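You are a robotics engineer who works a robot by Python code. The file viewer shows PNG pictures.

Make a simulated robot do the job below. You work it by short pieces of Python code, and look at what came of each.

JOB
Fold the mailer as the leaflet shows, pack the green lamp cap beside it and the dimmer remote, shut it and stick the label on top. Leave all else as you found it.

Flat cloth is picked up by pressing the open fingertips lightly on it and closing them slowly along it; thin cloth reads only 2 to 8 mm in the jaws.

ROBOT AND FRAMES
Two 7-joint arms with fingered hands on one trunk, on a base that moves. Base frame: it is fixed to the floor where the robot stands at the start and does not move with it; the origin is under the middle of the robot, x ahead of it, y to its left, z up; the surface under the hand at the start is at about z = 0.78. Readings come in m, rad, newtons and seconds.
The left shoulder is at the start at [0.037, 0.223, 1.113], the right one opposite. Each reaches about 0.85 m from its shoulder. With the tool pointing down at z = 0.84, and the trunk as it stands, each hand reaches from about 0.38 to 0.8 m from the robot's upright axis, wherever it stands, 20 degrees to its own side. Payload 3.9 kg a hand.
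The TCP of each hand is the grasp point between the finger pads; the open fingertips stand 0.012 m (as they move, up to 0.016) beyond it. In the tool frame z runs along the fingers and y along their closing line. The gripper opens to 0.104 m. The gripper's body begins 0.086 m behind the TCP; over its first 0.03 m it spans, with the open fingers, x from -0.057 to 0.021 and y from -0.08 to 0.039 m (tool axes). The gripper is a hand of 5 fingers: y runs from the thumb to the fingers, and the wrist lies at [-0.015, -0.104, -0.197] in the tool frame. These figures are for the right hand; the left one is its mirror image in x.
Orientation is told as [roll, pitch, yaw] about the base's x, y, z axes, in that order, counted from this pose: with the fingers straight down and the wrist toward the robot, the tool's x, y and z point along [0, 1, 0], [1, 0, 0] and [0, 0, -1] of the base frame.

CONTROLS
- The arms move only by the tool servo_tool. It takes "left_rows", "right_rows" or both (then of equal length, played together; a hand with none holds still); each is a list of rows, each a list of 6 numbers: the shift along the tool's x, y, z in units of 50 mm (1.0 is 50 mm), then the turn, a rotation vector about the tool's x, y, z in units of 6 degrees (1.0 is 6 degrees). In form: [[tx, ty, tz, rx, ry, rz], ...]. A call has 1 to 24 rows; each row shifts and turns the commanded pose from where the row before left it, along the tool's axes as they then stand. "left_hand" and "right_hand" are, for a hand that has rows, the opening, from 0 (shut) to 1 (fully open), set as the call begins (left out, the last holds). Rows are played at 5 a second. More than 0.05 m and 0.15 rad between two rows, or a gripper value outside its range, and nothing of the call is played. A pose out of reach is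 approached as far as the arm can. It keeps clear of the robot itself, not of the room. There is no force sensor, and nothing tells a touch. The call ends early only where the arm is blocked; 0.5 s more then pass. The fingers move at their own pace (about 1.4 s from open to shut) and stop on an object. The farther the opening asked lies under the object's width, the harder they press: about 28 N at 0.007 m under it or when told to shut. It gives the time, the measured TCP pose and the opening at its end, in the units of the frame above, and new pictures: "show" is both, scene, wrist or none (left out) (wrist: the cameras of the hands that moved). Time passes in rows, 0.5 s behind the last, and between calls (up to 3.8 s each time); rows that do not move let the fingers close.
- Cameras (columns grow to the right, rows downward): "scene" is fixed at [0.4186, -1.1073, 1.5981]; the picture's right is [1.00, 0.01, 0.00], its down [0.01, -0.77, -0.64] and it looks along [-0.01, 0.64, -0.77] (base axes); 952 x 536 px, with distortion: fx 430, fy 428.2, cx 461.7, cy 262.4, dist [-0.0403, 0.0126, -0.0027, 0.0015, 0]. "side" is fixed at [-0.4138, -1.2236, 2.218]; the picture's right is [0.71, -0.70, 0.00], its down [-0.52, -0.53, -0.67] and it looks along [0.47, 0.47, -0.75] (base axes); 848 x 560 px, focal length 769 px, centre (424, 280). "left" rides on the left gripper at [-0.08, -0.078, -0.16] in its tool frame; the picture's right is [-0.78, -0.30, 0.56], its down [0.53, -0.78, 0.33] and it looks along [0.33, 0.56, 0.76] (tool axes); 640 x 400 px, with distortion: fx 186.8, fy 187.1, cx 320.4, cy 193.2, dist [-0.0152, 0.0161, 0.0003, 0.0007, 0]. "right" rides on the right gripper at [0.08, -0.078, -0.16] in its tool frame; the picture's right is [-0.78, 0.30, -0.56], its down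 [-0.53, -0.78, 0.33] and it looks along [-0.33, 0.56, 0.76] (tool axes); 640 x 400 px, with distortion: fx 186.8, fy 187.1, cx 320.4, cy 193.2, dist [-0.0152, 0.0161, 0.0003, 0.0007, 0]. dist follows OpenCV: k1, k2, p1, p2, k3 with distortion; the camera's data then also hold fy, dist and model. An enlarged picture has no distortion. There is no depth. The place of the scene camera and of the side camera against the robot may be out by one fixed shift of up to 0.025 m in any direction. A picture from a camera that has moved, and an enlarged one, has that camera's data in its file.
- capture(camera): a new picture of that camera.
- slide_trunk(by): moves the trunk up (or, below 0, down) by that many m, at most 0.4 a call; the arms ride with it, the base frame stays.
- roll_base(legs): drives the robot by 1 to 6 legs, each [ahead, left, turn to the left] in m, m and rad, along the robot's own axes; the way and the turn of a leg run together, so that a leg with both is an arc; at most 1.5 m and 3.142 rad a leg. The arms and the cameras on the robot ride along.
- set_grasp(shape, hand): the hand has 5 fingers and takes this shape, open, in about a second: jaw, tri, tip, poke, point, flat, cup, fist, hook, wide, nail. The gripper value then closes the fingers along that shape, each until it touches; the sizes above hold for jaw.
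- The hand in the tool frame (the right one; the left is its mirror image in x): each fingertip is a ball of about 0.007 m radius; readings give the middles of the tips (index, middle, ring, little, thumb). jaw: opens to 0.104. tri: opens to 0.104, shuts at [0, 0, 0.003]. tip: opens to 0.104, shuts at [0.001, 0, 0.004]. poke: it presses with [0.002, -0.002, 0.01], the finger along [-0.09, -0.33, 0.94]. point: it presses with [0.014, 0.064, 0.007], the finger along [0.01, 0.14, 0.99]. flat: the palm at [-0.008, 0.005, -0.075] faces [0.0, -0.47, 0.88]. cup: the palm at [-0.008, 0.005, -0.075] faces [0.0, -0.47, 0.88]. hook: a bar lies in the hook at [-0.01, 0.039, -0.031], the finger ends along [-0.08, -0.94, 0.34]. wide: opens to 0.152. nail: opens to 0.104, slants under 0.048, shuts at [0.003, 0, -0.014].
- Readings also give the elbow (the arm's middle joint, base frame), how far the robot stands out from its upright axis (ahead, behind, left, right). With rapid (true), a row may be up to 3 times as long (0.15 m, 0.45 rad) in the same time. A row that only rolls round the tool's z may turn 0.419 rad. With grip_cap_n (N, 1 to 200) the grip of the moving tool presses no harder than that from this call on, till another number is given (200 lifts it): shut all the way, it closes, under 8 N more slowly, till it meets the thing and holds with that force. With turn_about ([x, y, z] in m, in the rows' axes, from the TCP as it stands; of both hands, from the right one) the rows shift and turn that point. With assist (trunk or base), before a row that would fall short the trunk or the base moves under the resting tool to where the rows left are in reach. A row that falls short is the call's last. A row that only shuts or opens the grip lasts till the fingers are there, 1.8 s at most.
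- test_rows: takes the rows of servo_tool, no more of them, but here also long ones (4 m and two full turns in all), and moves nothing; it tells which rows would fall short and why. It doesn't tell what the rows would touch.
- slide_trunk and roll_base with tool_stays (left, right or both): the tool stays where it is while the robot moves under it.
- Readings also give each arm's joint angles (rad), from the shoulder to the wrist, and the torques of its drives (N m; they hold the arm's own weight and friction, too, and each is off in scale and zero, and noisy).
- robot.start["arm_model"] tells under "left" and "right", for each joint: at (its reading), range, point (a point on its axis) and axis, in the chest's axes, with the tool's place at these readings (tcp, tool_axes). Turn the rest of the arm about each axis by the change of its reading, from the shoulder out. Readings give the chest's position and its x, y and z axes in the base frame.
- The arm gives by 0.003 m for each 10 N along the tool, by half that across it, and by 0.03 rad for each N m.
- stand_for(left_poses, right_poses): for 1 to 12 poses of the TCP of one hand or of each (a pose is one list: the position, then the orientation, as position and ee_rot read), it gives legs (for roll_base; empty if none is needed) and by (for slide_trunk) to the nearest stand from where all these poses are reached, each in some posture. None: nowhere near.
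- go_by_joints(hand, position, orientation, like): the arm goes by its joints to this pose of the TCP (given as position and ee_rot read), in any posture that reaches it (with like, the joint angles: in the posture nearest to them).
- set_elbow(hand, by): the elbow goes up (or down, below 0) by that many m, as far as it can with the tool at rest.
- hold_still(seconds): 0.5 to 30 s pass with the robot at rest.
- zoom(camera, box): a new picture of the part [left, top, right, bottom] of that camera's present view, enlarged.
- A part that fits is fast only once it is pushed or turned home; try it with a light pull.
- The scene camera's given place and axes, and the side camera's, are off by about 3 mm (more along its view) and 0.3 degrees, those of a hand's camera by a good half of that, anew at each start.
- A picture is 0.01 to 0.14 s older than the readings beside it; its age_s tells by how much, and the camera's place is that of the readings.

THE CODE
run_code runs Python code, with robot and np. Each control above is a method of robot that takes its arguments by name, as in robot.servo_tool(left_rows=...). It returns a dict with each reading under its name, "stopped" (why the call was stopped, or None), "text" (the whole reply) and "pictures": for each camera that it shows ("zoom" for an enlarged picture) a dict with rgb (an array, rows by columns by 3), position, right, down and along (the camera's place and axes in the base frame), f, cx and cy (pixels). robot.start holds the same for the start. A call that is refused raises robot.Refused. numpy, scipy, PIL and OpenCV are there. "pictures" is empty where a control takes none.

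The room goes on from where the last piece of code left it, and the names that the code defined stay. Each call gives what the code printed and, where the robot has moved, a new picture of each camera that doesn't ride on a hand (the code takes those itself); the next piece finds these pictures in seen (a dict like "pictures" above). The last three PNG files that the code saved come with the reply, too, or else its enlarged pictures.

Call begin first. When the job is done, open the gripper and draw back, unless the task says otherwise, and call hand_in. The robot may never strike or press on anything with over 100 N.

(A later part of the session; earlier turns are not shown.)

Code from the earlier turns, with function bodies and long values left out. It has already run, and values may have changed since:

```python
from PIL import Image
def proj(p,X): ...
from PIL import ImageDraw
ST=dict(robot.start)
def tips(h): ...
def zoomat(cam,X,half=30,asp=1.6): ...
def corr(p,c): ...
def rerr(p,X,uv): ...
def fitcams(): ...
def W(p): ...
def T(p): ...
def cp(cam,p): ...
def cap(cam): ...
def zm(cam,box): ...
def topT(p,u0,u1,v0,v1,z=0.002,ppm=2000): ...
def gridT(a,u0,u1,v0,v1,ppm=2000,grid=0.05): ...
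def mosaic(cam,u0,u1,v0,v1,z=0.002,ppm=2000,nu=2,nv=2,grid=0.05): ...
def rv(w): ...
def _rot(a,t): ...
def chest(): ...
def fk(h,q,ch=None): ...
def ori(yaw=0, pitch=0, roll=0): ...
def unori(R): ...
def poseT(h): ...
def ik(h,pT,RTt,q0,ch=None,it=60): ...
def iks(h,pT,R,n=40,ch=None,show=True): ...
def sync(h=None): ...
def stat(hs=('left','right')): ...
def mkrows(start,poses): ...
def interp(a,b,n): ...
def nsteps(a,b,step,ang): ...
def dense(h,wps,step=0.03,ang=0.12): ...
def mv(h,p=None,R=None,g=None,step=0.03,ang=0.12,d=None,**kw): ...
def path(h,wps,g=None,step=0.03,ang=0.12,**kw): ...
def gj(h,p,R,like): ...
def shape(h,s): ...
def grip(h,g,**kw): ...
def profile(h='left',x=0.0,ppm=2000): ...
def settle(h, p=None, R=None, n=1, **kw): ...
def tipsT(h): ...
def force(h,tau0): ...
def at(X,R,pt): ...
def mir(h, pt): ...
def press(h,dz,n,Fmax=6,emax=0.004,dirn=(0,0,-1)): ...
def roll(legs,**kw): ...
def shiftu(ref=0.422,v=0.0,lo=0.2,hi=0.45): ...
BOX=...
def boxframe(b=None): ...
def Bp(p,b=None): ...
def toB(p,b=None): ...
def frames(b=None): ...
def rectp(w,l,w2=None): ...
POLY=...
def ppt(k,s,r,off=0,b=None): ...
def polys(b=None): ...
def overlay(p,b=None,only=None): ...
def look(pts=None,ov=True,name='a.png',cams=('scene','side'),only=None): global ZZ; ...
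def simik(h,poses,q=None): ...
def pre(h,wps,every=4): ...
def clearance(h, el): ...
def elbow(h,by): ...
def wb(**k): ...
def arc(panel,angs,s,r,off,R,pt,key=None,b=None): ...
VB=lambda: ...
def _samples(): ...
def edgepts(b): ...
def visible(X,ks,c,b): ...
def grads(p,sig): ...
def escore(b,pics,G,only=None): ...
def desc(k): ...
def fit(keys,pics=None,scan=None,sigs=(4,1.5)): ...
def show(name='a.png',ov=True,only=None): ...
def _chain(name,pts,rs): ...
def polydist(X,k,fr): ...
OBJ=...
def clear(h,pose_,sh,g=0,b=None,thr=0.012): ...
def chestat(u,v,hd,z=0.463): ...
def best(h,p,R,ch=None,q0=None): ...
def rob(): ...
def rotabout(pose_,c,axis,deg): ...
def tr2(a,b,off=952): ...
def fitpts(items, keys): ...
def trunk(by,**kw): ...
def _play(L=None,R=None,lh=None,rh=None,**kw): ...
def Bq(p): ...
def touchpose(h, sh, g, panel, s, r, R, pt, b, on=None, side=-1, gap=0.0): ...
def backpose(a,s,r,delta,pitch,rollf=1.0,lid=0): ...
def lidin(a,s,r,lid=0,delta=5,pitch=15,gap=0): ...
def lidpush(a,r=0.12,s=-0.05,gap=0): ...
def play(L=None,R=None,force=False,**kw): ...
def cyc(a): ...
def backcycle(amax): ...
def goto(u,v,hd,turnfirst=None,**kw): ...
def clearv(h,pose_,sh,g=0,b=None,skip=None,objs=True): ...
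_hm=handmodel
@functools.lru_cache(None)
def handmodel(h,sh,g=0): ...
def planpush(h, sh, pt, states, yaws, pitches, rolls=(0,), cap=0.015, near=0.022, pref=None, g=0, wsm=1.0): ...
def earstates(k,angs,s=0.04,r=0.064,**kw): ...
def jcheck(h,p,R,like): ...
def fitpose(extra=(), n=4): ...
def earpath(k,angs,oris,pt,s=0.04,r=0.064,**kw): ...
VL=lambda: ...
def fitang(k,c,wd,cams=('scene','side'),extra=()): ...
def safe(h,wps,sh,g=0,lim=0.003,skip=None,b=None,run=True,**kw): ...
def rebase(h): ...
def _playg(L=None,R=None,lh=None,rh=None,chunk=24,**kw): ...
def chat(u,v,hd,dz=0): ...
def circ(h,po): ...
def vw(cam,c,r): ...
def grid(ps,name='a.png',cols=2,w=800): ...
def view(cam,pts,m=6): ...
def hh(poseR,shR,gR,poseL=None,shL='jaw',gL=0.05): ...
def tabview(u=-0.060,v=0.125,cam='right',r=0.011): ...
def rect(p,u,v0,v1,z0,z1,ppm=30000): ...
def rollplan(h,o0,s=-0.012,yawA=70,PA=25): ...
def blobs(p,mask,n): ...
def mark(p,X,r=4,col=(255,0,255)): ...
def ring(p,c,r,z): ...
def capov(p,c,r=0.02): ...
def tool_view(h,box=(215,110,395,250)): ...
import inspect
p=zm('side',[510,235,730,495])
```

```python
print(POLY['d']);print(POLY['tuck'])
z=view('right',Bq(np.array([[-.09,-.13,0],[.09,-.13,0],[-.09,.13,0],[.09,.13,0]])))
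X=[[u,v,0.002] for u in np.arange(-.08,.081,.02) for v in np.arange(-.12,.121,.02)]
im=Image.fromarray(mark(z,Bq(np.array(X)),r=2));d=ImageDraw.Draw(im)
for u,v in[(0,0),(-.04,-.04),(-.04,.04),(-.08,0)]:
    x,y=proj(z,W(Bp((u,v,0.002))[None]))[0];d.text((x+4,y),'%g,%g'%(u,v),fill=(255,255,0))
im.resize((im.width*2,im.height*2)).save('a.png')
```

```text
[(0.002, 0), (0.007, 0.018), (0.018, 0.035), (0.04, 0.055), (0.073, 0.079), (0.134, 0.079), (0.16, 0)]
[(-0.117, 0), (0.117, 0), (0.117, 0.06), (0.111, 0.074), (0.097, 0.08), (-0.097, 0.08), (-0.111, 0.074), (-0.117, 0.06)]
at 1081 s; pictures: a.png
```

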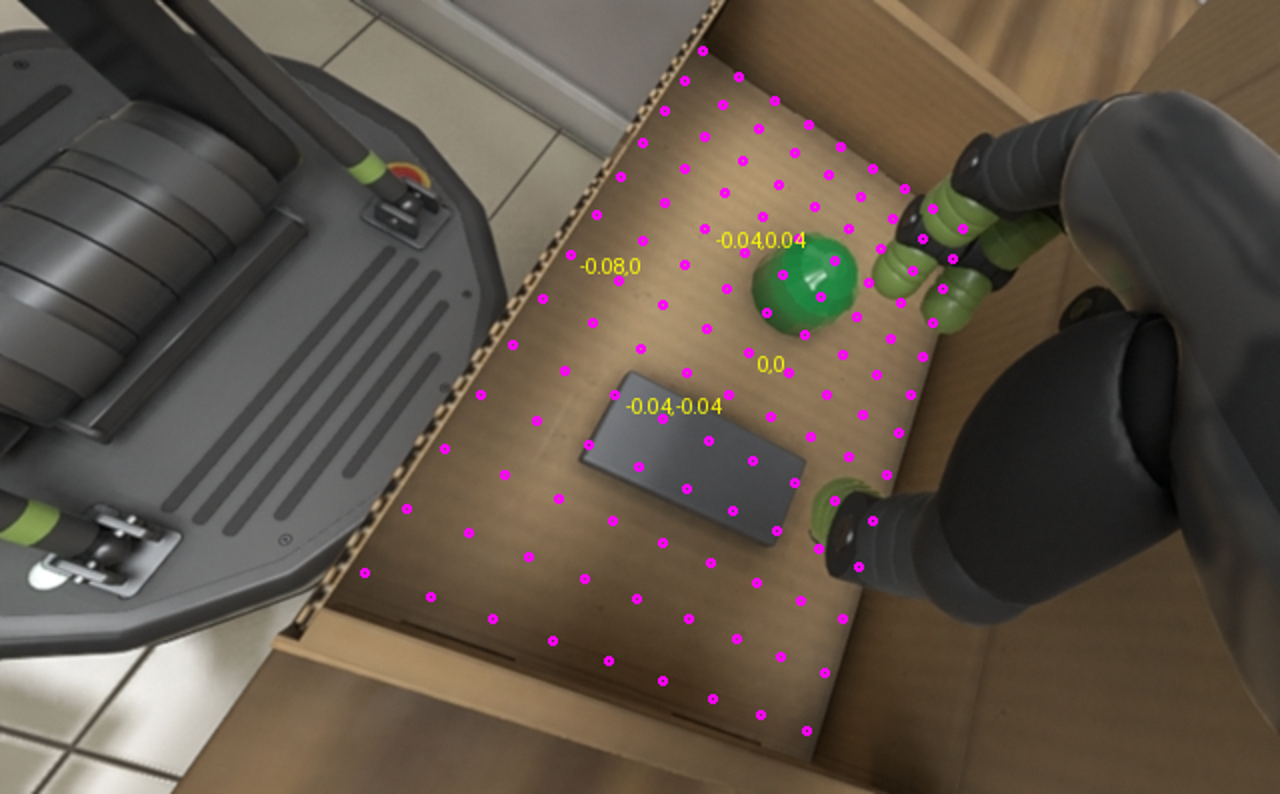

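```python
def items(b=None):
    for k,(u0,u1,v0,v1,z) in {'cap':(-.017,.023,.015,.055,.05),'remote':(-.042,.042,-.066,-.03,.014)}.items():
        P=np.array([Bp((u,v,0),b) for u in(u0,u1) for v in(v0,v1)]);OBJ[k]=(P[:,0].min(),P[:,0].max(),P[:,1].min(),P[:,1].max(),z)
def Rtool(z,y):
    z=np.array(z,float);z/=np.linalg.norm(z);y=np.array(y,float);y-=z*(y@z);y/=np.linalg.norm(y);return np.c_[np.cross(y,z),y,z]
def tuckpinch(b,diag,lag=0,r=0.058,s=-0.095):
    o,a,d,n=frames(b)['tuck'];c,s_=np.cos(np.radians(diag)),np.sin(np.radians(diag))
    R=Rtool(a*c-d*s_,-n); R=rv(a*np.radians(lag))@R
    return (o+s*a+r*d,R)
b0=wb(u=-0.06,v=-0.04,yaw=0);items(b0)
print(rob())
for diag in(0,25,45):
  for ps in(0,50,100):
    b=dict(b0,tuck=ps,lid=0);po=tuckpinch(b,diag,lag=ps*0.15)
    print(diag,ps,po[0].round(3),clear('right',po,'jaw',0.08,b,thr=0.02));best('right',*po)
for ro in(0,10,20):
  for yw in(-90,-75):
    po=(Bp((-0.045,0.035,0.008),b0),ori(yw,0,ro))
    print(yw,ro,clear('left',po,'jaw',0.7,dict(b0,tuck=100),thr=0.03));best('left',*po)
```

```text
[-0.4296 -0.0199 -0.0823]
0 0 [ 0.027 -0.135  0.316] tuck/little_tip:-3 lid/little_tip:8 dR/little:19
right [ 0.25  0.15  0.2   1.97  1.37 -1.19  0.72] el [-0.33 -0.29  0.13] m0.54
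right [ 0.22  0.4   0.01  1.97 -1.62  0.91 -2.38] el [-0.34 -0.37  0.15] m0.54
0 50 [-0.017 -0.135  0.295] tuck/little_tip:-7 lid/little:7 dR/little:17
right [ 0.58  1.04 -1.05  1.83  0.56  0.73  1.44] el [-0.31 -0.51  0.3 ] m0.68
right [ 0.25  0.84 -0.54  1.83  0.01  0.65  1.89] el [-0.35 -0.48  0.23] m0.68
0 100 [-0.03  -0.135  0.248] tuck/little:-8 dR/palm:2 lid/little:5
right [ 0.53  0.76 -0.91  1.42  0.13  1.31  1.12] el [-0.29 -0.45  0.23] m0.69
right [ 0.42 -0.27  0.7   1.42  1.84 -1.99 -1.1 ] el [-0.28 -0.17  0.16] m0.02
25 0 [ 0.027 -0.135  0.316] tuck/ring_tip:-1 lid/little_tip:17
right [ 1.78  1.17 -2.01  2.07 -1.69  0.09 -1.77] el [-0.28 -0.53  0.46] m0.44
right [ 0.4   0.4   0.01  2.07  1.16 -1.31  0.9 ] el [-0.29 -0.37  0.17] m0.44
25 50 [-0.017 -0.135  0.295] tuck/ring_tip:-4 lid/little_tip:17
right [-0.02  0.41  0.04  2.16  1.6  -0.67 -0.17] el [-0.41 -0.37  0.14] m0.36
right [ 0.22  1.07 -0.58  2.16  0.7   0.15  1.04] el [-0.37 -0.52  0.28] m0.36
25 100 [-0.03  -0.135  0.248] tuck/ring_tip:-8 dR/little_tip:16 lid/little_tip:16
right [-0.    0.48 -0.2   1.76 -0.37  0.93  1.23] el [-0.4  -0.39  0.15] m0.76
right [ 0.25  0.87 -0.76  1.76  0.34  0.93  0.65] el [-0.35 -0.48  0.23] m0.76
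45 0 [ 0.027 -0.135  0.316] tuck/ring_tip:-1
right [ 2.02  1.07 -2.09  2.11 -1.89  0.44 -1.59] el [-0.26 -0.52  0.51] m0.40
right [ 0.74  0.81 -0.47  2.11  1.13 -1.21  1.15] el [-0.25 -0.47  0.28] m0.40
45 50 [-0.017 -0.135  0.295] tuck/ring_tip:-4
right [ 0.47  1.19 -0.85  2.38 -0.45 -0.44  2.08] el [-0.35 -0.54  0.33] m0.13
right [ 0.04 -0.13  0.26  2.38  0.94 -1.19 -0.13] el [-0.39 -0.2   0.12] m0.13
45 100 [-0.03  -0.135  0.248] tuck/ring_tip:-6
right [-0.03  0.76 -0.54  1.96  0.5   0.67  0.21] el [-0.41 -0.46  0.2 ] m0.55
right [-0.17  0.5  -0.25  1.96 -0.1   0.61  0.72] el [-0.45 -0.39  0.15] m0.55
-90 0 base/middle_tip:-3 table/middle_tip:-1 remote/middle:4 cap/little_tip:12 tuck/wrist_tip:15 F/index:22
left [ 0.65  0.55 -1.17  1.82  1.12 -1.03 -0.56] el [-0.24  0.36  0.21] m0.69
left [ 0.34  0.35 -0.74  1.83  0.94 -1.34 -0.76] el [-0.3   0.31  0.15] m0.66
-75 0 base/middle_tip:-3 table/middle_tip:-1 cap/little_tip:0 remote/middle:8 F/thumb:18
left [ 0.56  0.56 -1.12  1.91  0.87 -1.01 -0.22] el [-0.26  0.37  0.2 ] m0.60
left [ 0.08  0.09 -0.43  1.91  0.59 -1.48 -0.77] el [-0.38  0.23  0.12] m0.49
-90 10 base/index_tip:-3 table/index_tip:-2 remote/middle:5 F/palm:8 cap/little_tip:12
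left [ 0.66  0.61 -1.26  1.93  0.9  -0.91 -0.46] el [-0.24  0.38  0.22] m0.58
left [ 0.25  0.38 -0.74  1.93  0.78 -1.25 -0.8 ] el [-0.33  0.31  0.14] m0.58
-75 10 base/index_tip:-3 table/index_tip:-2 cap/little_tip:1 F/thumb:5 remote/middle:9
left [ 0.54  0.58 -1.19  2.    0.6  -0.99 -0.12] el [-0.27  0.37  0.2 ] m0.51
left [-0.02  0.06 -0.44  2.    0.42 -1.4  -0.87] el [-0.41  0.22  0.11] m0.46
-90 20 F/palm:-8 base/index_tip:-4 table/index_tip:-3 remote/middle:6 cap/little_tip:12 sL/wrist:28 iL/wrist:29
left [ 0.15  0.38 -0.73  2.02  0.61 -1.15 -0.86] el [-0.36  0.32  0.14] m0.50
left [ 0.66  0.64 -1.36  2.02  0.61 -0.83 -0.32] el [-0.25  0.39  0.22] m0.50
-75 20 F/thumb:-10 base/index_tip:-4 table/index_tip:-3 cap/little_tip:2 remote/middle:9
left [-0.1   0.09 -0.5   2.06  0.28 -1.25 -0.9 ] el [-0.44  0.23  0.11] m0.45
left [ 0.52  0.58 -1.27  2.06  0.32 -0.99 -0.03] el [-0.27  0.37  0.2 ] m0.45
at 1081 s; pictures: none, as the robot has not moved
```

```python
items()
safe('right',[((-0.13,-0.26,0.18),ori(90,0,0))],'jaw',0.45,chunk=4)
shape('right','jaw'); 
shape('left','jaw'); grip('left',0.7)
ph=(Bp((-0.048,0.038,0.008)),ori(-90+BOX['yaw'],0,2))
print(clear('left',ph,'jaw',0.7,thr=0.03))
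up=(ph[0]+[0,0,0.12],ph[1])
pre('left',[up,ph])
safe('left',[up],'jaw',0.7,chunk=3)
stat()
```

```text
base/index_tip:-3 table/index_tip:-1 remote/middle:5 cap/little_tip:9 F/index:16
0 [ 0.15  0.45 -0.08  2.31  1.12 -1.81 -0.72] e0.000 el [-0.36  0.35  0.15] wr [-0.15  0.25  0.34]
4 [ 0.24  0.26 -0.42  2.28  0.9  -1.81 -0.61] e0.000 el [-0.33  0.28  0.14] wr [-0.15  0.14  0.33]
8 [ 0.1   0.27 -0.54  2.09  0.76 -1.54 -0.79] e0.000 el [-0.37  0.28  0.13] wr [-0.15  0.11  0.24]
9 [ 0.07  0.27 -0.55  2.02  0.75 -1.46 -0.85] e0.000 el [-0.38  0.28  0.12] wr [-0.15  0.11  0.21]
l p[-0.1545  0.0057  0.1307] o[-88.7  -0.    1.9] w0.0737 el[-0.31  0.29  0.14] q[ 0.3   0.3  -0.57  2.26  0.91 -1.72 -0.52] err[-1.  -1.1  1.1] 0.1deg
r p[-0.1278 -0.2582  0.1806] o[89.8  0.2  0.2] w0.1016 el[-0.35 -0.54  0.33] q[ 0.42  1.2  -0.45  2.15  1.77 -1.32 -0.87] err[2.2 1.8 0.6] 0.3deg
at 1090 s; pictures: scene, side
```

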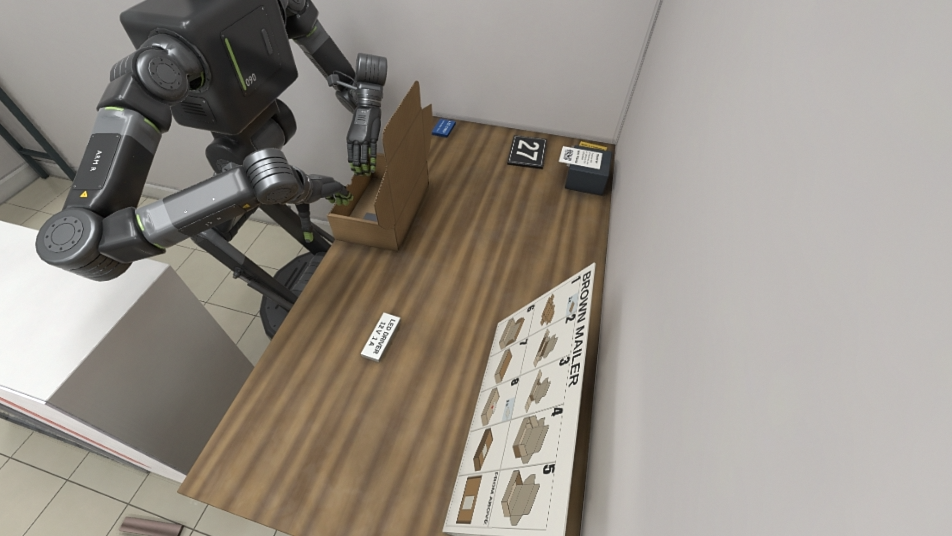

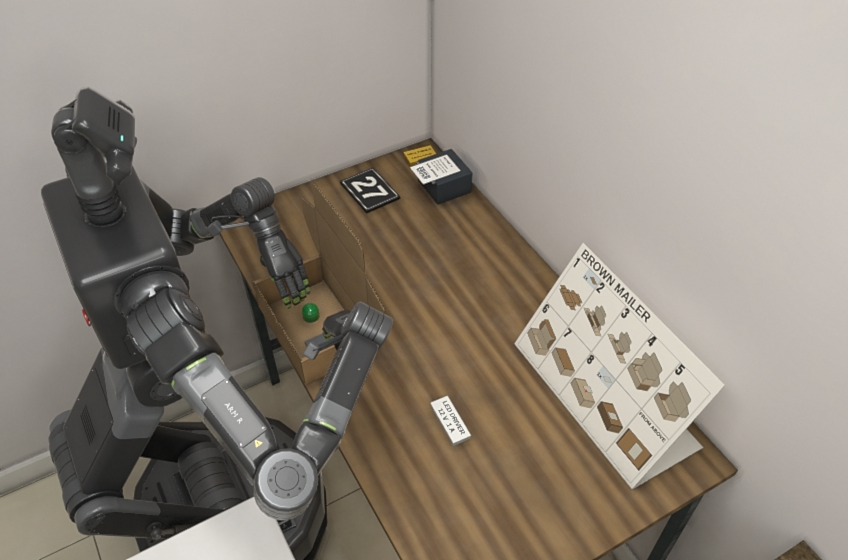

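```python
mv('left',ph[0]+[0,0,0.014],step=0.025,chunk=3)
rebase('left'); mv('left',ph[0]+[0,0,0.008],ph[1])
tauL=np.array(ST['left_joint torques'])
press('left',0.002,6,Fmax=6,emax=0.0035)
print(tipsT('left').round(3))
grid([cap('left'),vw('side',(0,0,0.05),0.17)],'a.png',2,800)
```

```text
rebase left [-1.5 -0.1  1.2] [-0.    0.11 -0.  ]
[-153.5    6.8   15.6] [-1.2  0.5  1.7] [-1.6  1.4  1.5] [12.6 13.3 17.2 32.2 13.6] [0. 0. 0. 0. 0.]
[-153.5    6.8   13.6] [-0.1  0.6  2.3] [-1.5  0.2  1. ] [11.2 11.9 15.8 30.8 12.2] [0. 0. 0. 0. 0.]
[-153.5    6.8   11.6] [-0.7  1.1  0.3] [-1.   1.5  0.2] [ 7.2  7.9 11.8 26.8  8.2] [0. 0. 0. 0. 0.]
[-153.5    6.8    9.6] [-1.   0.8  1.9] [-1.5  0.8 -5.6] [ 7.   7.2 11.6 26.6  7.6] [0.  0.4 0.  0.  0. ]
[-153.5    6.8    7.6] [-0.8  0.6  3.8] [ 0.3 -0.7 -7.8] [ 6.9  7.1 11.5 26.5  7.5] [0.  0.4 0.  0.  0. ]
[[-0.158 -0.036  0.007]
 [-0.142 -0.036  0.007]
 [-0.126 -0.036  0.011]
 [-0.109 -0.037  0.027]
 [-0.155  0.052  0.008]]
at 1097 s; pictures: scene, side, a.png
```

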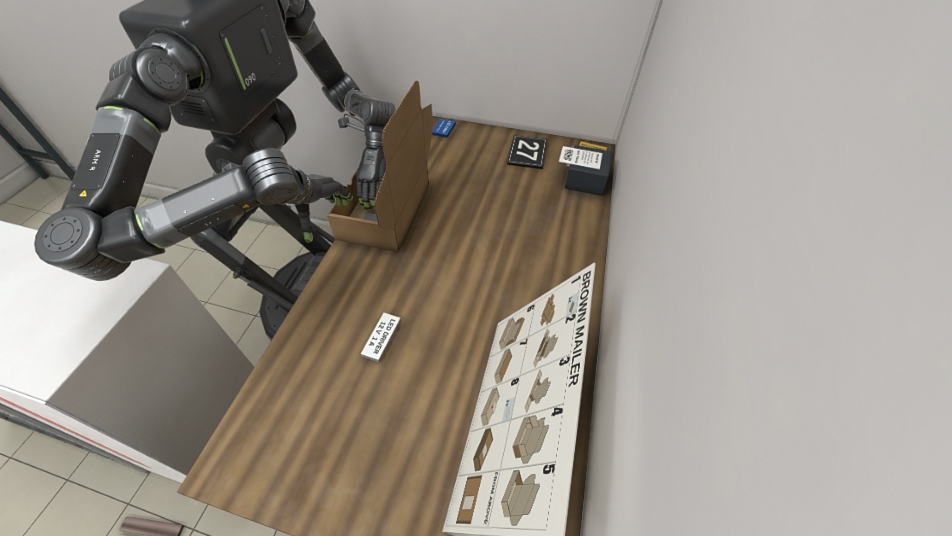

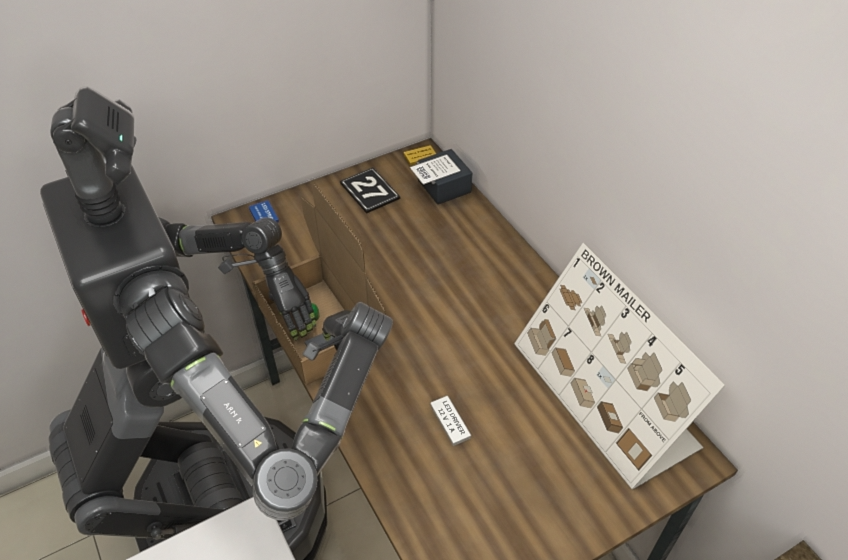

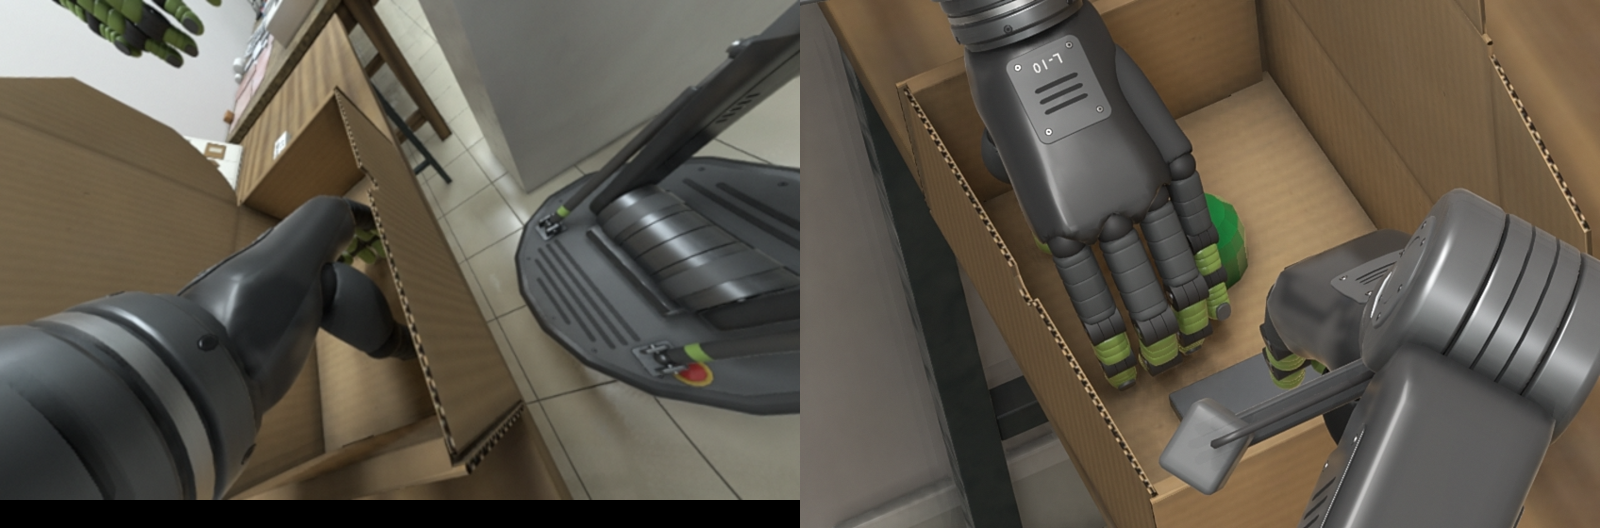

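```python
mv('left',d=(0.012,0,0),step=0.004)
stat(('left',));print(force('left',tauL).round(1))
look(ov=False);fit(['u','v','yaw'],scan={'u':0.014});show()
```

```text
l p[-0.1442  0.0068  0.0109] o[-88.9   0.3   1.9] w0.0702 el[-0.36  0.31  0.14] q[ 0.15  0.36 -0.63  1.99  0.83 -1.39 -0.79] err[-2.7  0.   3.3] 0.4deg
[ 3.3  1.5 -7.2]
fit {'u': -0.1044, 'v': -0.0302, 'yaw': 1.3} 243
at 1098 s; pictures: scene, side, a.png
```

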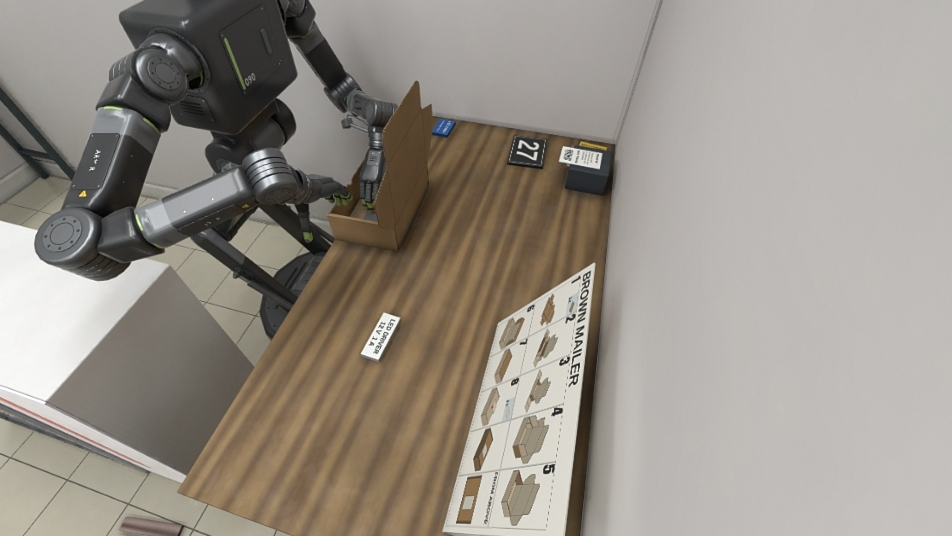

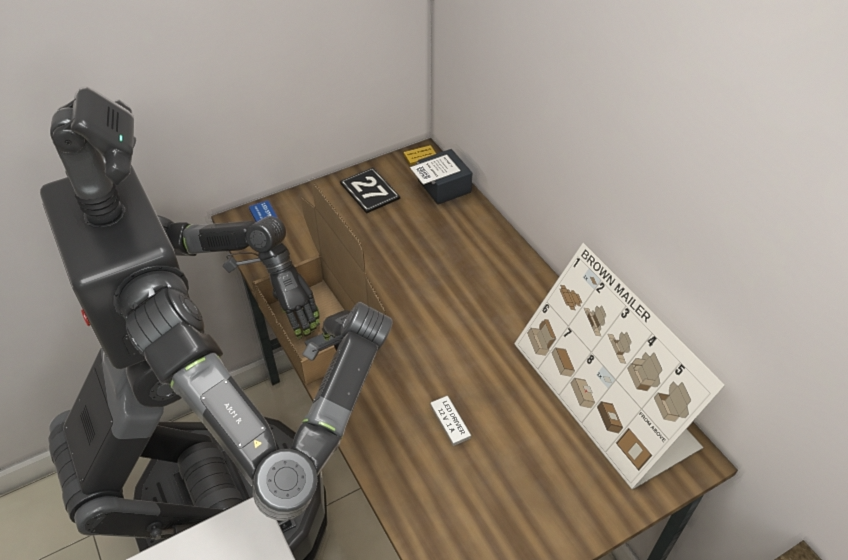

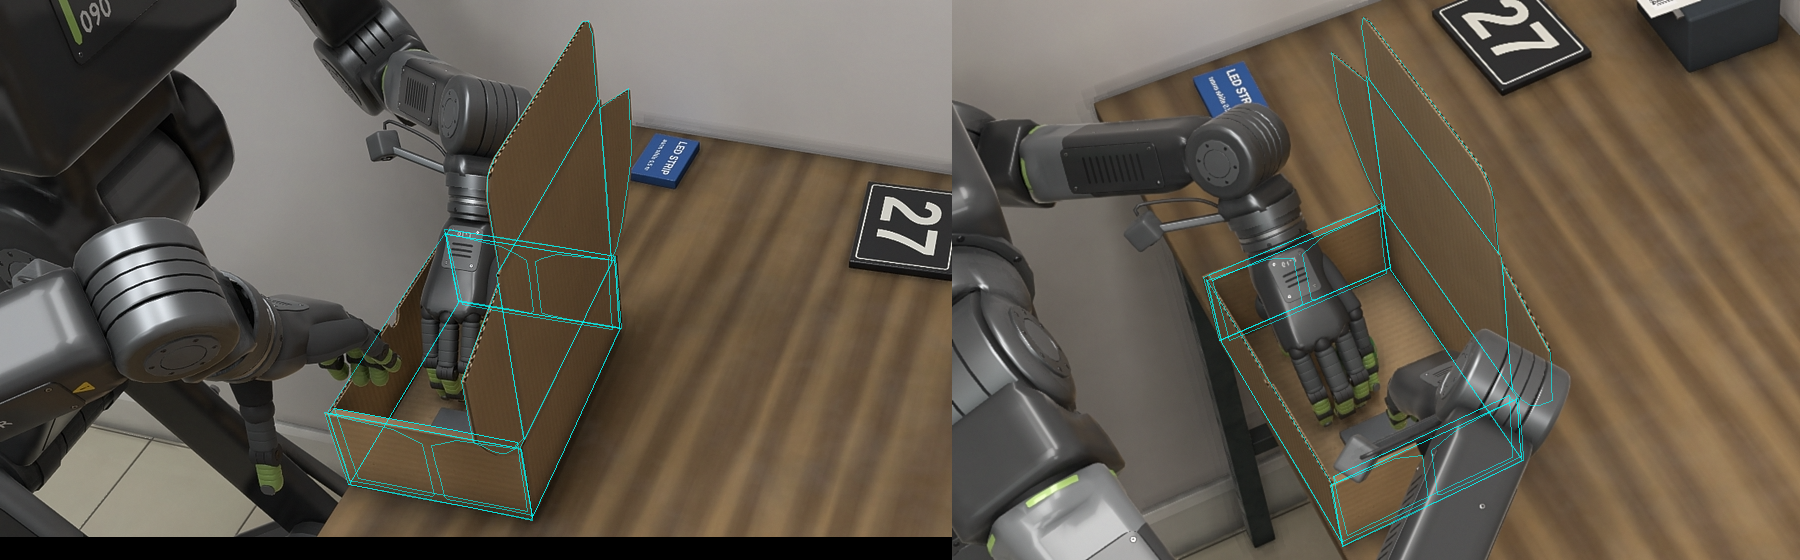

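```python
mv('left',d=(0,0,0.006));mv('left',d=(-0.014,0,0));mv('left',d=(0,0,-0.007))
stat(('left',));print(force('left',tauL).round(1))
def tuckpath(diag,lag,lid=0,top=100):
    return [tuckpinch(wb(tuck=ps,lid=lid),diag,lag=ps*lag,r=0.06,s=-0.095) for ps in np.linspace(0,top,11)]
for diag in(15,25,35):
    P=tuckpath(diag,0.15);p0=(P[0][0]-0.07*P[0][1][:,2],P[0][1])
    print(diag,[clear('right',P[i],'jaw',0.08,wb(tuck=i*10),thr=0.02) for i in(0,5,10)],hh(P[-1],'jaw',0.08,gL=0.7))
    pre('right',[p0]+P,every=4)
```

```text
l p[-0.1559  0.0048  0.0116] o[-88.8   0.3   2.1] w0.0716 el[-0.37  0.31  0.13] q[ 0.11  0.36 -0.63  2.03  0.8  -1.38 -0.78] err[-0.4 -2.   5. ] 0.4deg
[-1.2 -0.1 -9.4]
15 ['tuck/little_tip:-3 lid/little_tip:14', 'tuck/little_tip:-7 lid/little_tip:14', 'tuck/ring_tip:-7 lid/little_tip:13 dR/little_tip:14'] (156, 'thumb_tip', 'palm')
0 [ 0.42  1.19 -0.44  2.1   1.83 -1.31 -0.84] e0.000 el [-0.35 -0.54  0.33] wr [-0.1  -0.37  0.38]
4 [ 0.44  1.15 -0.39  1.96  2.01 -1.24 -0.58] e0.000 el [-0.35 -0.54  0.32] wr [-0.08 -0.4   0.38]
8 [ 0.39  1.14 -0.34  1.92  2.14 -1.07 -0.29] e0.000 el [-0.35 -0.54  0.32] wr [-0.08 -0.42  0.37]
12 [ 0.33  1.18 -0.32  1.97  2.21 -0.79  0.06] e0.000 el [-0.36 -0.54  0.33] wr [-0.09 -0.41  0.37]
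16 [ 0.38  1.28 -0.46  2.1   2.11 -0.41  0.59] e0.000 el [-0.37 -0.55  0.36] wr [-0.11 -0.39  0.37]
20 [ 0.6   1.18 -0.8   2.2   1.45 -0.23  1.11] e0.000 el [-0.33 -0.54  0.34] wr [-0.12 -0.32  0.35]
24 [ 0.69  1.26 -1.08  2.22  1.28  0.17  1.  ] e0.000 el [-0.34 -0.55  0.36] wr [-0.15 -0.32  0.31]
28 [ 0.61  1.24 -1.15  2.18  1.05  0.45  0.88] e0.000 el [-0.34 -0.54  0.35] wr [-0.16 -0.32  0.26]
32 [ 0.56  1.18 -1.19  2.07  0.83  0.71  0.77] e0.000 el [-0.34 -0.54  0.33] wr [-0.15 -0.32  0.22]
36 [ 0.54  1.08 -1.21  1.91  0.64  0.95  0.66] e0.000 el [-0.33 -0.52  0.3 ] wr [-0.14 -0.32  0.18]
39 [ 0.54  0.99 -1.21  1.76  0.5   1.12  0.58] e0.000 el [-0.32 -0.5   0.28] wr [-0.12 -0.32  0.15]
25 ['tuck/ring_tip:-1 lid/little_tip:19', 'tuck/ring_tip:-4 lid/little_tip:19', 'tuck/ring_tip:-8 dR/little_tip:18 lid/little_tip:18'] (156, 'thumb_tip', 'palm')
0 [ 0.42  1.19 -0.44  2.11  1.82 -1.31 -0.82] e0.000 el [-0.35 -0.54  0.33] wr [-0.11 -0.37  0.38]
4 [ 0.45  1.16 -0.39  2.    1.97 -1.22 -0.51] e0.000 el [-0.35 -0.54  0.33] wr [-0.09 -0.4   0.39]
8 [ 0.43  1.17 -0.35  1.99  2.04 -1.03 -0.14] e0.000 el [-0.35 -0.54  0.33] wr [-0.09 -0.41  0.39]
12 [ 0.44  1.23 -0.37  2.06  1.99 -0.76  0.35] e0.000 el [-0.36 -0.55  0.35] wr [-0.1 -0.4  0.4]
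16 [ 0.58  1.22 -0.54  2.18  1.59 -0.57  1.05] e0.000 el [-0.34 -0.54  0.35] wr [-0.11 -0.35  0.41]
20 [ 0.5   1.13 -0.6   2.27  1.17 -0.45  1.24] e0.000 el [-0.34 -0.53  0.32] wr [-0.13 -0.31  0.37]
24 [ 0.22  1.12 -0.49  2.32  0.86 -0.18  1.19] e0.000 el [-0.37 -0.53  0.3 ] wr [-0.17 -0.31  0.33]
28 [ 0.03  1.06 -0.44  2.28  0.65  0.11  1.01] e0.000 el [-0.4  -0.52  0.28] wr [-0.18 -0.31  0.28]
32 [-0.02  0.99 -0.51  2.16  0.47  0.43  0.87] e0.000 el [-0.41 -0.51  0.26] wr [-0.18 -0.31  0.22]
36 [ 0.02  0.89 -0.58  1.98  0.29  0.74  0.75] e0.000 el [-0.4  -0.49  0.23] wr [-0.16 -0.31  0.17]
38 [ 0.05  0.84 -0.61  1.87  0.21  0.89  0.7 ] e0.000 el [-0.39 -0.48  0.22] wr [-0.15 -0.31  0.15]
35 ['tuck/ring_tip:-1', 'tuck/ring_tip:-4', 'tuck/ring_tip:-7'] (157, 'thumb_tip', 'palm')
0 [ 0.43  1.19 -0.44  2.12  1.81 -1.3  -0.81] e0.000 el [-0.35 -0.54  0.33] wr [-0.11 -0.37  0.38]
4 [ 0.47  1.17 -0.39  2.05  1.91 -1.2  -0.42] e0.000 el [-0.34 -0.54  0.33] wr [-0.09 -0.39  0.4 ]
8 [ 0.51  1.19 -0.37  2.06  1.9  -1.02  0.05] e0.000 el [-0.34 -0.54  0.34] wr [-0.09 -0.39  0.42]
12 [ 0.6   1.21 -0.42  2.13  1.71 -0.85  0.7 ] e0.000 el [-0.34 -0.54  0.35] wr [-0.11 -0.37  0.44]
16 [ 0.68  1.08 -0.55  2.23  1.31 -0.85  1.24] e0.000 el [-0.31 -0.53  0.33] wr [-0.12 -0.31  0.43]
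20 [ 0.49  1.09 -0.53  2.35  0.97 -0.65  1.3 ] e0.000 el [-0.33 -0.53  0.31] wr [-0.15 -0.3   0.39]
24 [ 0.15  1.06 -0.39  2.42  0.57 -0.38  1.29] e0.000 el [-0.38 -0.52  0.28] wr [-0.19 -0.3   0.34]
28 [-0.12  0.93 -0.29  2.38  0.29 -0.08  1.13] e0.000 el [-0.43 -0.5   0.24] wr [-0.21 -0.3   0.29]
32 [-0.22  0.79 -0.29  2.24  0.12  0.28  0.96] e0.000 el [-0.46 -0.47  0.21] wr [-0.21 -0.3   0.22]
36 [-0.19  0.67 -0.32  2.03 -0.    0.65  0.8 ] e0.000 el [-0.46 -0.44  0.18] wr [-0.19 -0.3   0.17]
37 [-0.17  0.64 -0.33  1.97 -0.03  0.74  0.77] e0.000 el [-0.45 -0.43  0.18] wr [-0.18 -0.3   0.15]
at 1100 s; pictures: scene, side
```

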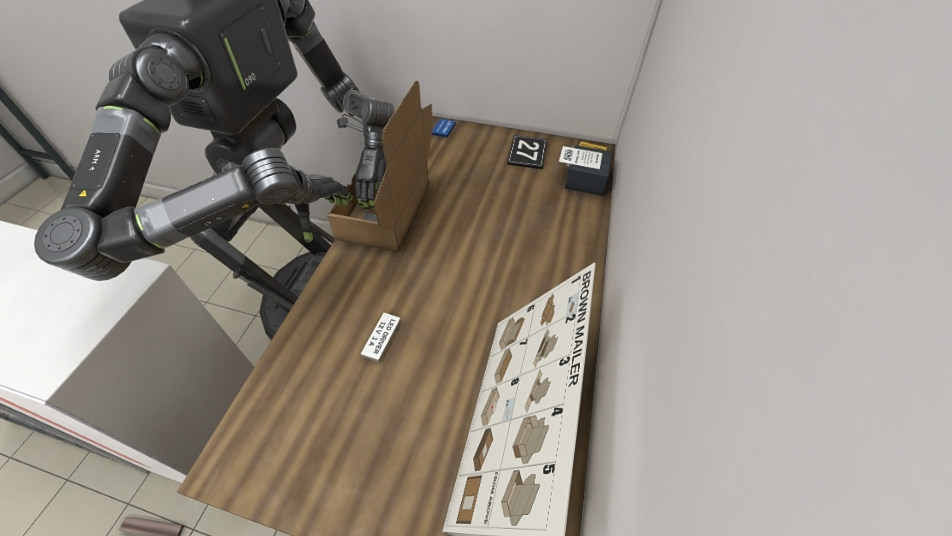

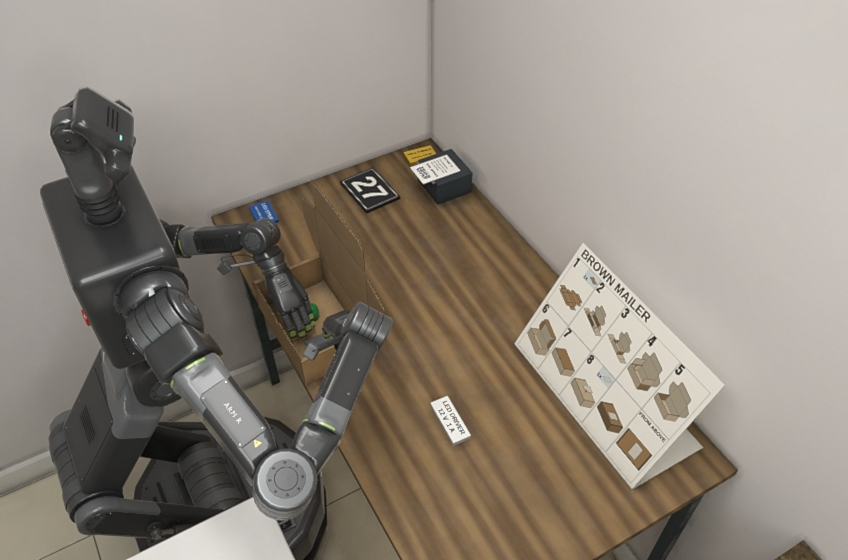

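```python
print([j['range'] for j in robot.start['arm_model']['right']['joints']] if 'joints' in robot.start['arm_model']['right'] else robot.start['arm_model']['right'].keys())
P=[tuckpinch(wb(tuck=ps,lid=0),20,lag=-ps*0.02,r=0.06,s=-0.092) for ps in np.linspace(0,98,11)]
p0=(P[0][0]-0.07*P[0][1][:,2],P[0][1])
grip('right',0.4)
safe('right',[((-0.07,-0.26,0.27),ori(55,10,15)),p0],'jaw',0.4,chunk=4)
rebase('right')
safe('right',[P[0]],'jaw',0.4,step=0.02)
stat(('right',))
grid([cap('right'),vw('side',(0.08,-0.09,0.3),0.1),vw('scene',(0.08,-0.09,0.3),0.1)],'a.png',3,600)
```

```text
dict_keys(['at', 'range', 'point', 'axis', 'slides', 'tcp', 'tool_axes'])
rebase right [2.  0.  0.2] [0.13 0.04 0.34]
r p[-0.0157 -0.1208  0.3168] o[ 1.3 -0.1 70.1] w0.0420 el[-0.32 -0.52  0.3 ] q[ 0.52  1.07 -0.58  2.21  1.32 -0.52  1.25] err[-0.4 -0.7 -1.3] 0.1deg
at 1112 s; pictures: scene, side, a.png
```

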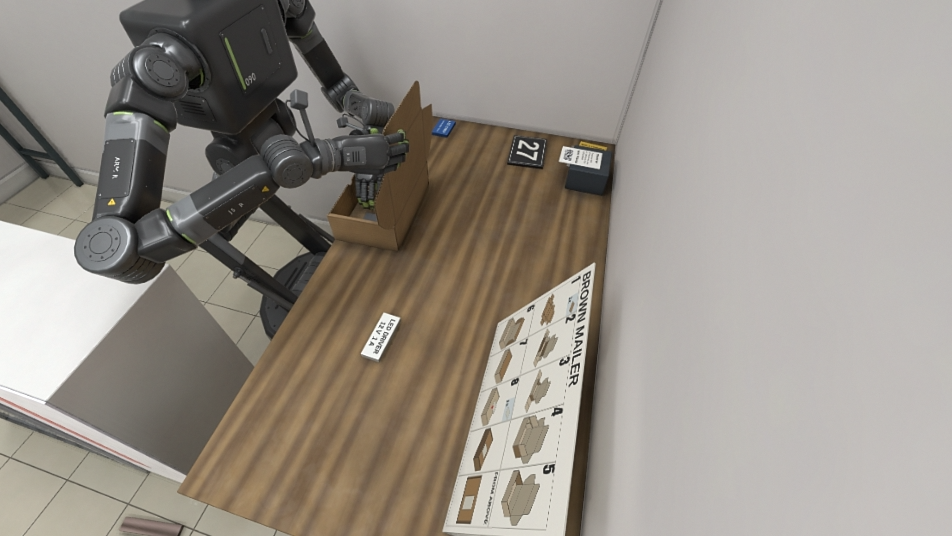

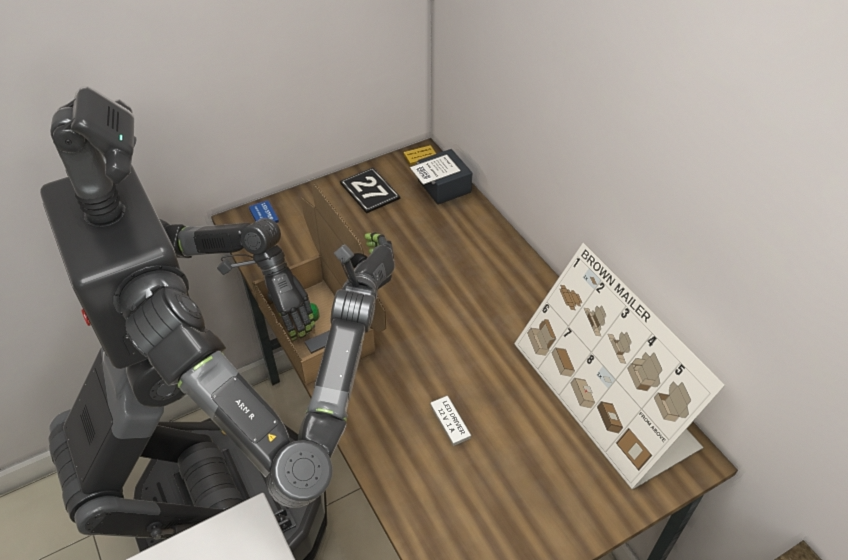

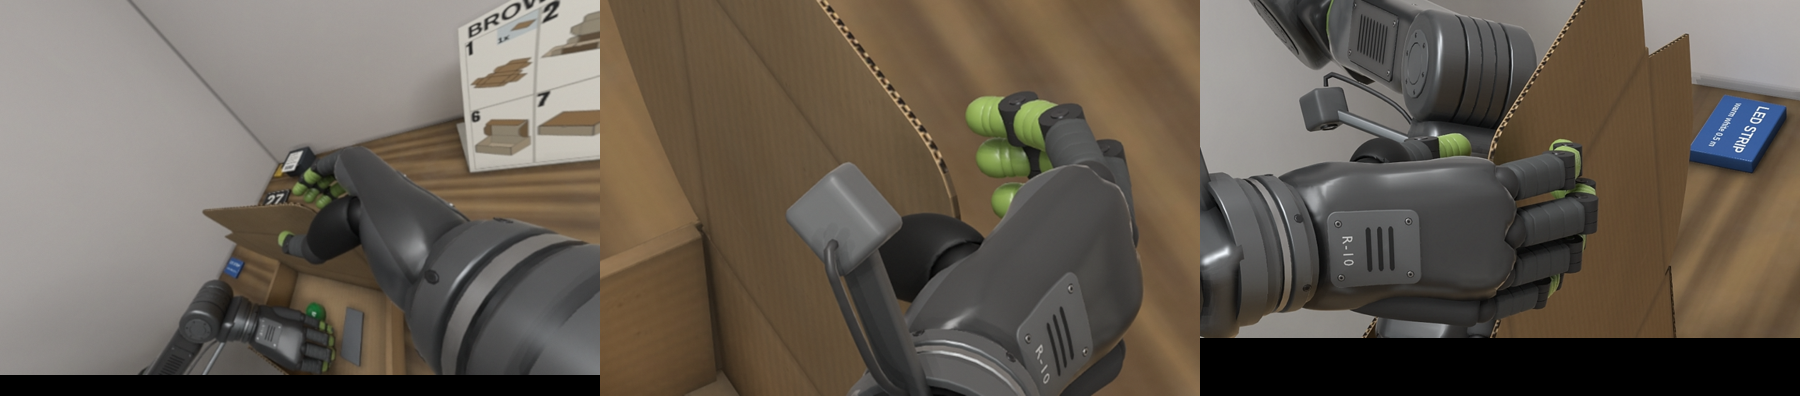

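```python
print(robot.start['arm_model']['right']['range'])
grip('right',0.0,grip_cap_n=18)
stat(('right',))
path('right',P[1:6],ang=0.09,chunk=4)
stat()
BOX['tuck']=49;look(ov=False);fit(['lid','tuck']);show()
```

```text
[[-1.15192, 2.96706], [-0.40143, 2.56563], [-2.56563, 2.56563], [0.03491, 2.51327], [-2.86234, 2.86234], [-2.00713, 2.00713], [-3.00197, 3.00197]]
r p[-0.0157 -0.1208  0.3169] o[ 1.4 -0.  70.2] w0.0003 el[-0.32 -0.52  0.3 ] q[ 0.52  1.07 -0.58  2.21  1.32 -0.52  1.24] err[-0.4 -0.7 -1.2] 0.3deg
l p[-0.156   0.0061  0.0113] o[-88.6   0.4   2.1] w0.0705 el[-0.37  0.31  0.14] q[ 0.11  0.36 -0.63  2.03  0.8  -1.39 -0.78] err[-0.5 -0.7  4.7] 0.4deg
r p[-0.0622 -0.1206  0.3042] o[ 0.5 50.3 70.8] w0.0003 el[-0.37 -0.53  0.29] q[ 0.22  1.11 -0.71  2.2   0.8   0.39  0.82] err[-1.7  0.6  6.6] 0.7deg
fit {'lid': 9.6, 'tuck': 43.7} 58
at 1118 s; pictures: scene, side, a.png
```

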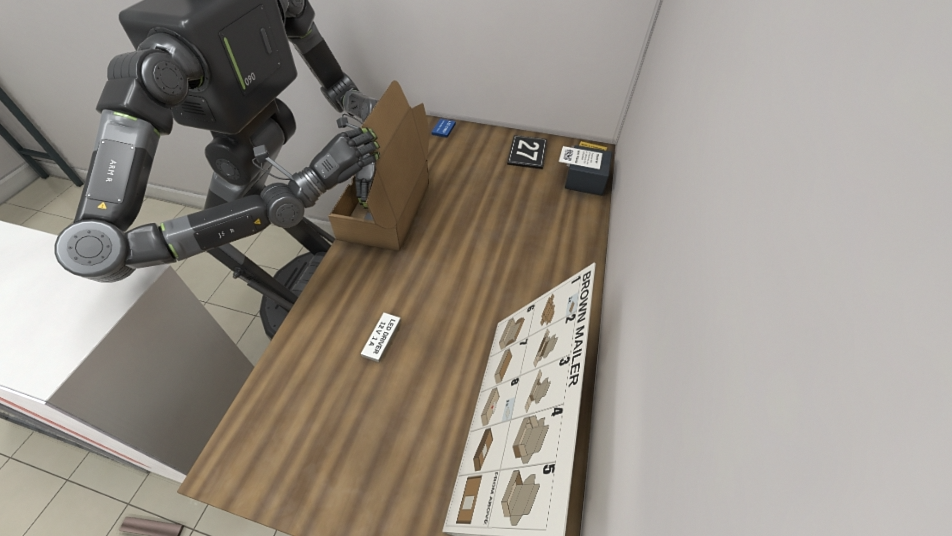

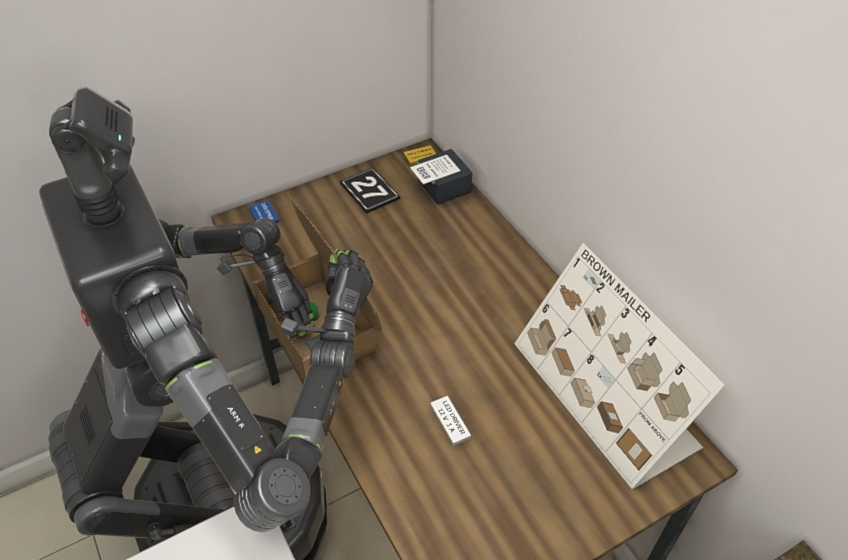

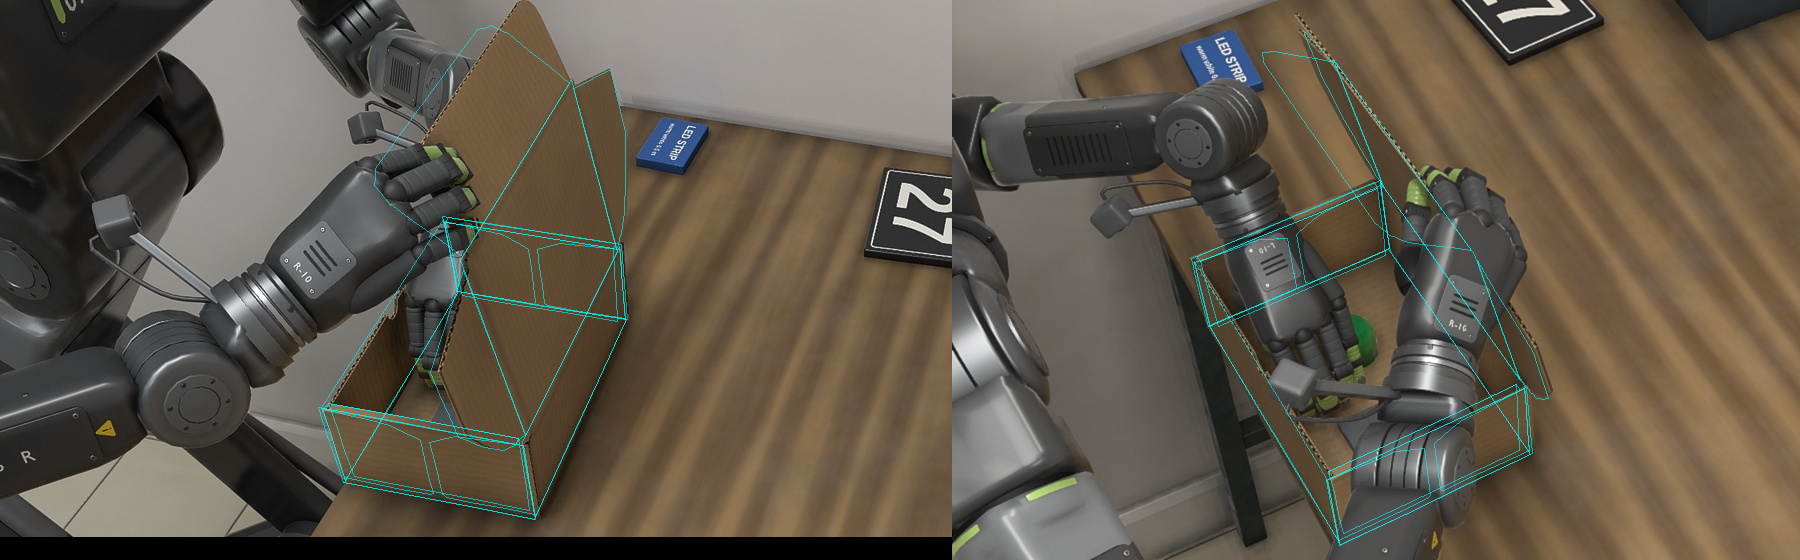

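```python
BOX.update(lid=9,tuck=20);look(ov=False);fit(['u','v','yaw','B','lid','tuck'],scan={'tuck':25,'lid':6});show()
print(tipsT('right').round(3))
o,a,d,n=frames()['tuck'];print(((tipsT('right')-o)@np.c_[a,d,n]*1000).round(1))
grid([vw('side',(0.05,-0.09,0.29),0.07),vw('scene',(0.05,-0.09,0.29),0.07),view('right',tipsT('right'),30),cap('left')],'b.png',2,800)
```

```text
fit {'u': -0.1019, 'v': -0.0291, 'yaw': 2.1, 'B': 91.3, 'lid': 7.4, 'tuck': 13.6} 256
[[-0.057 -0.115  0.312]
 [-0.051 -0.121  0.3  ]
 [-0.043 -0.13   0.288]
 [-0.033 -0.146  0.284]
 [-0.067 -0.118  0.305]]
[[ -87.1   58.6   -5.1]
 [ -93.5   44.8   -6.2]
 [-102.6   31.2   -8.4]
 [-119.6   24.   -15.7]
 [ -89.9   56.     7.1]]
at 1118 s; pictures: a.png, b.png
```

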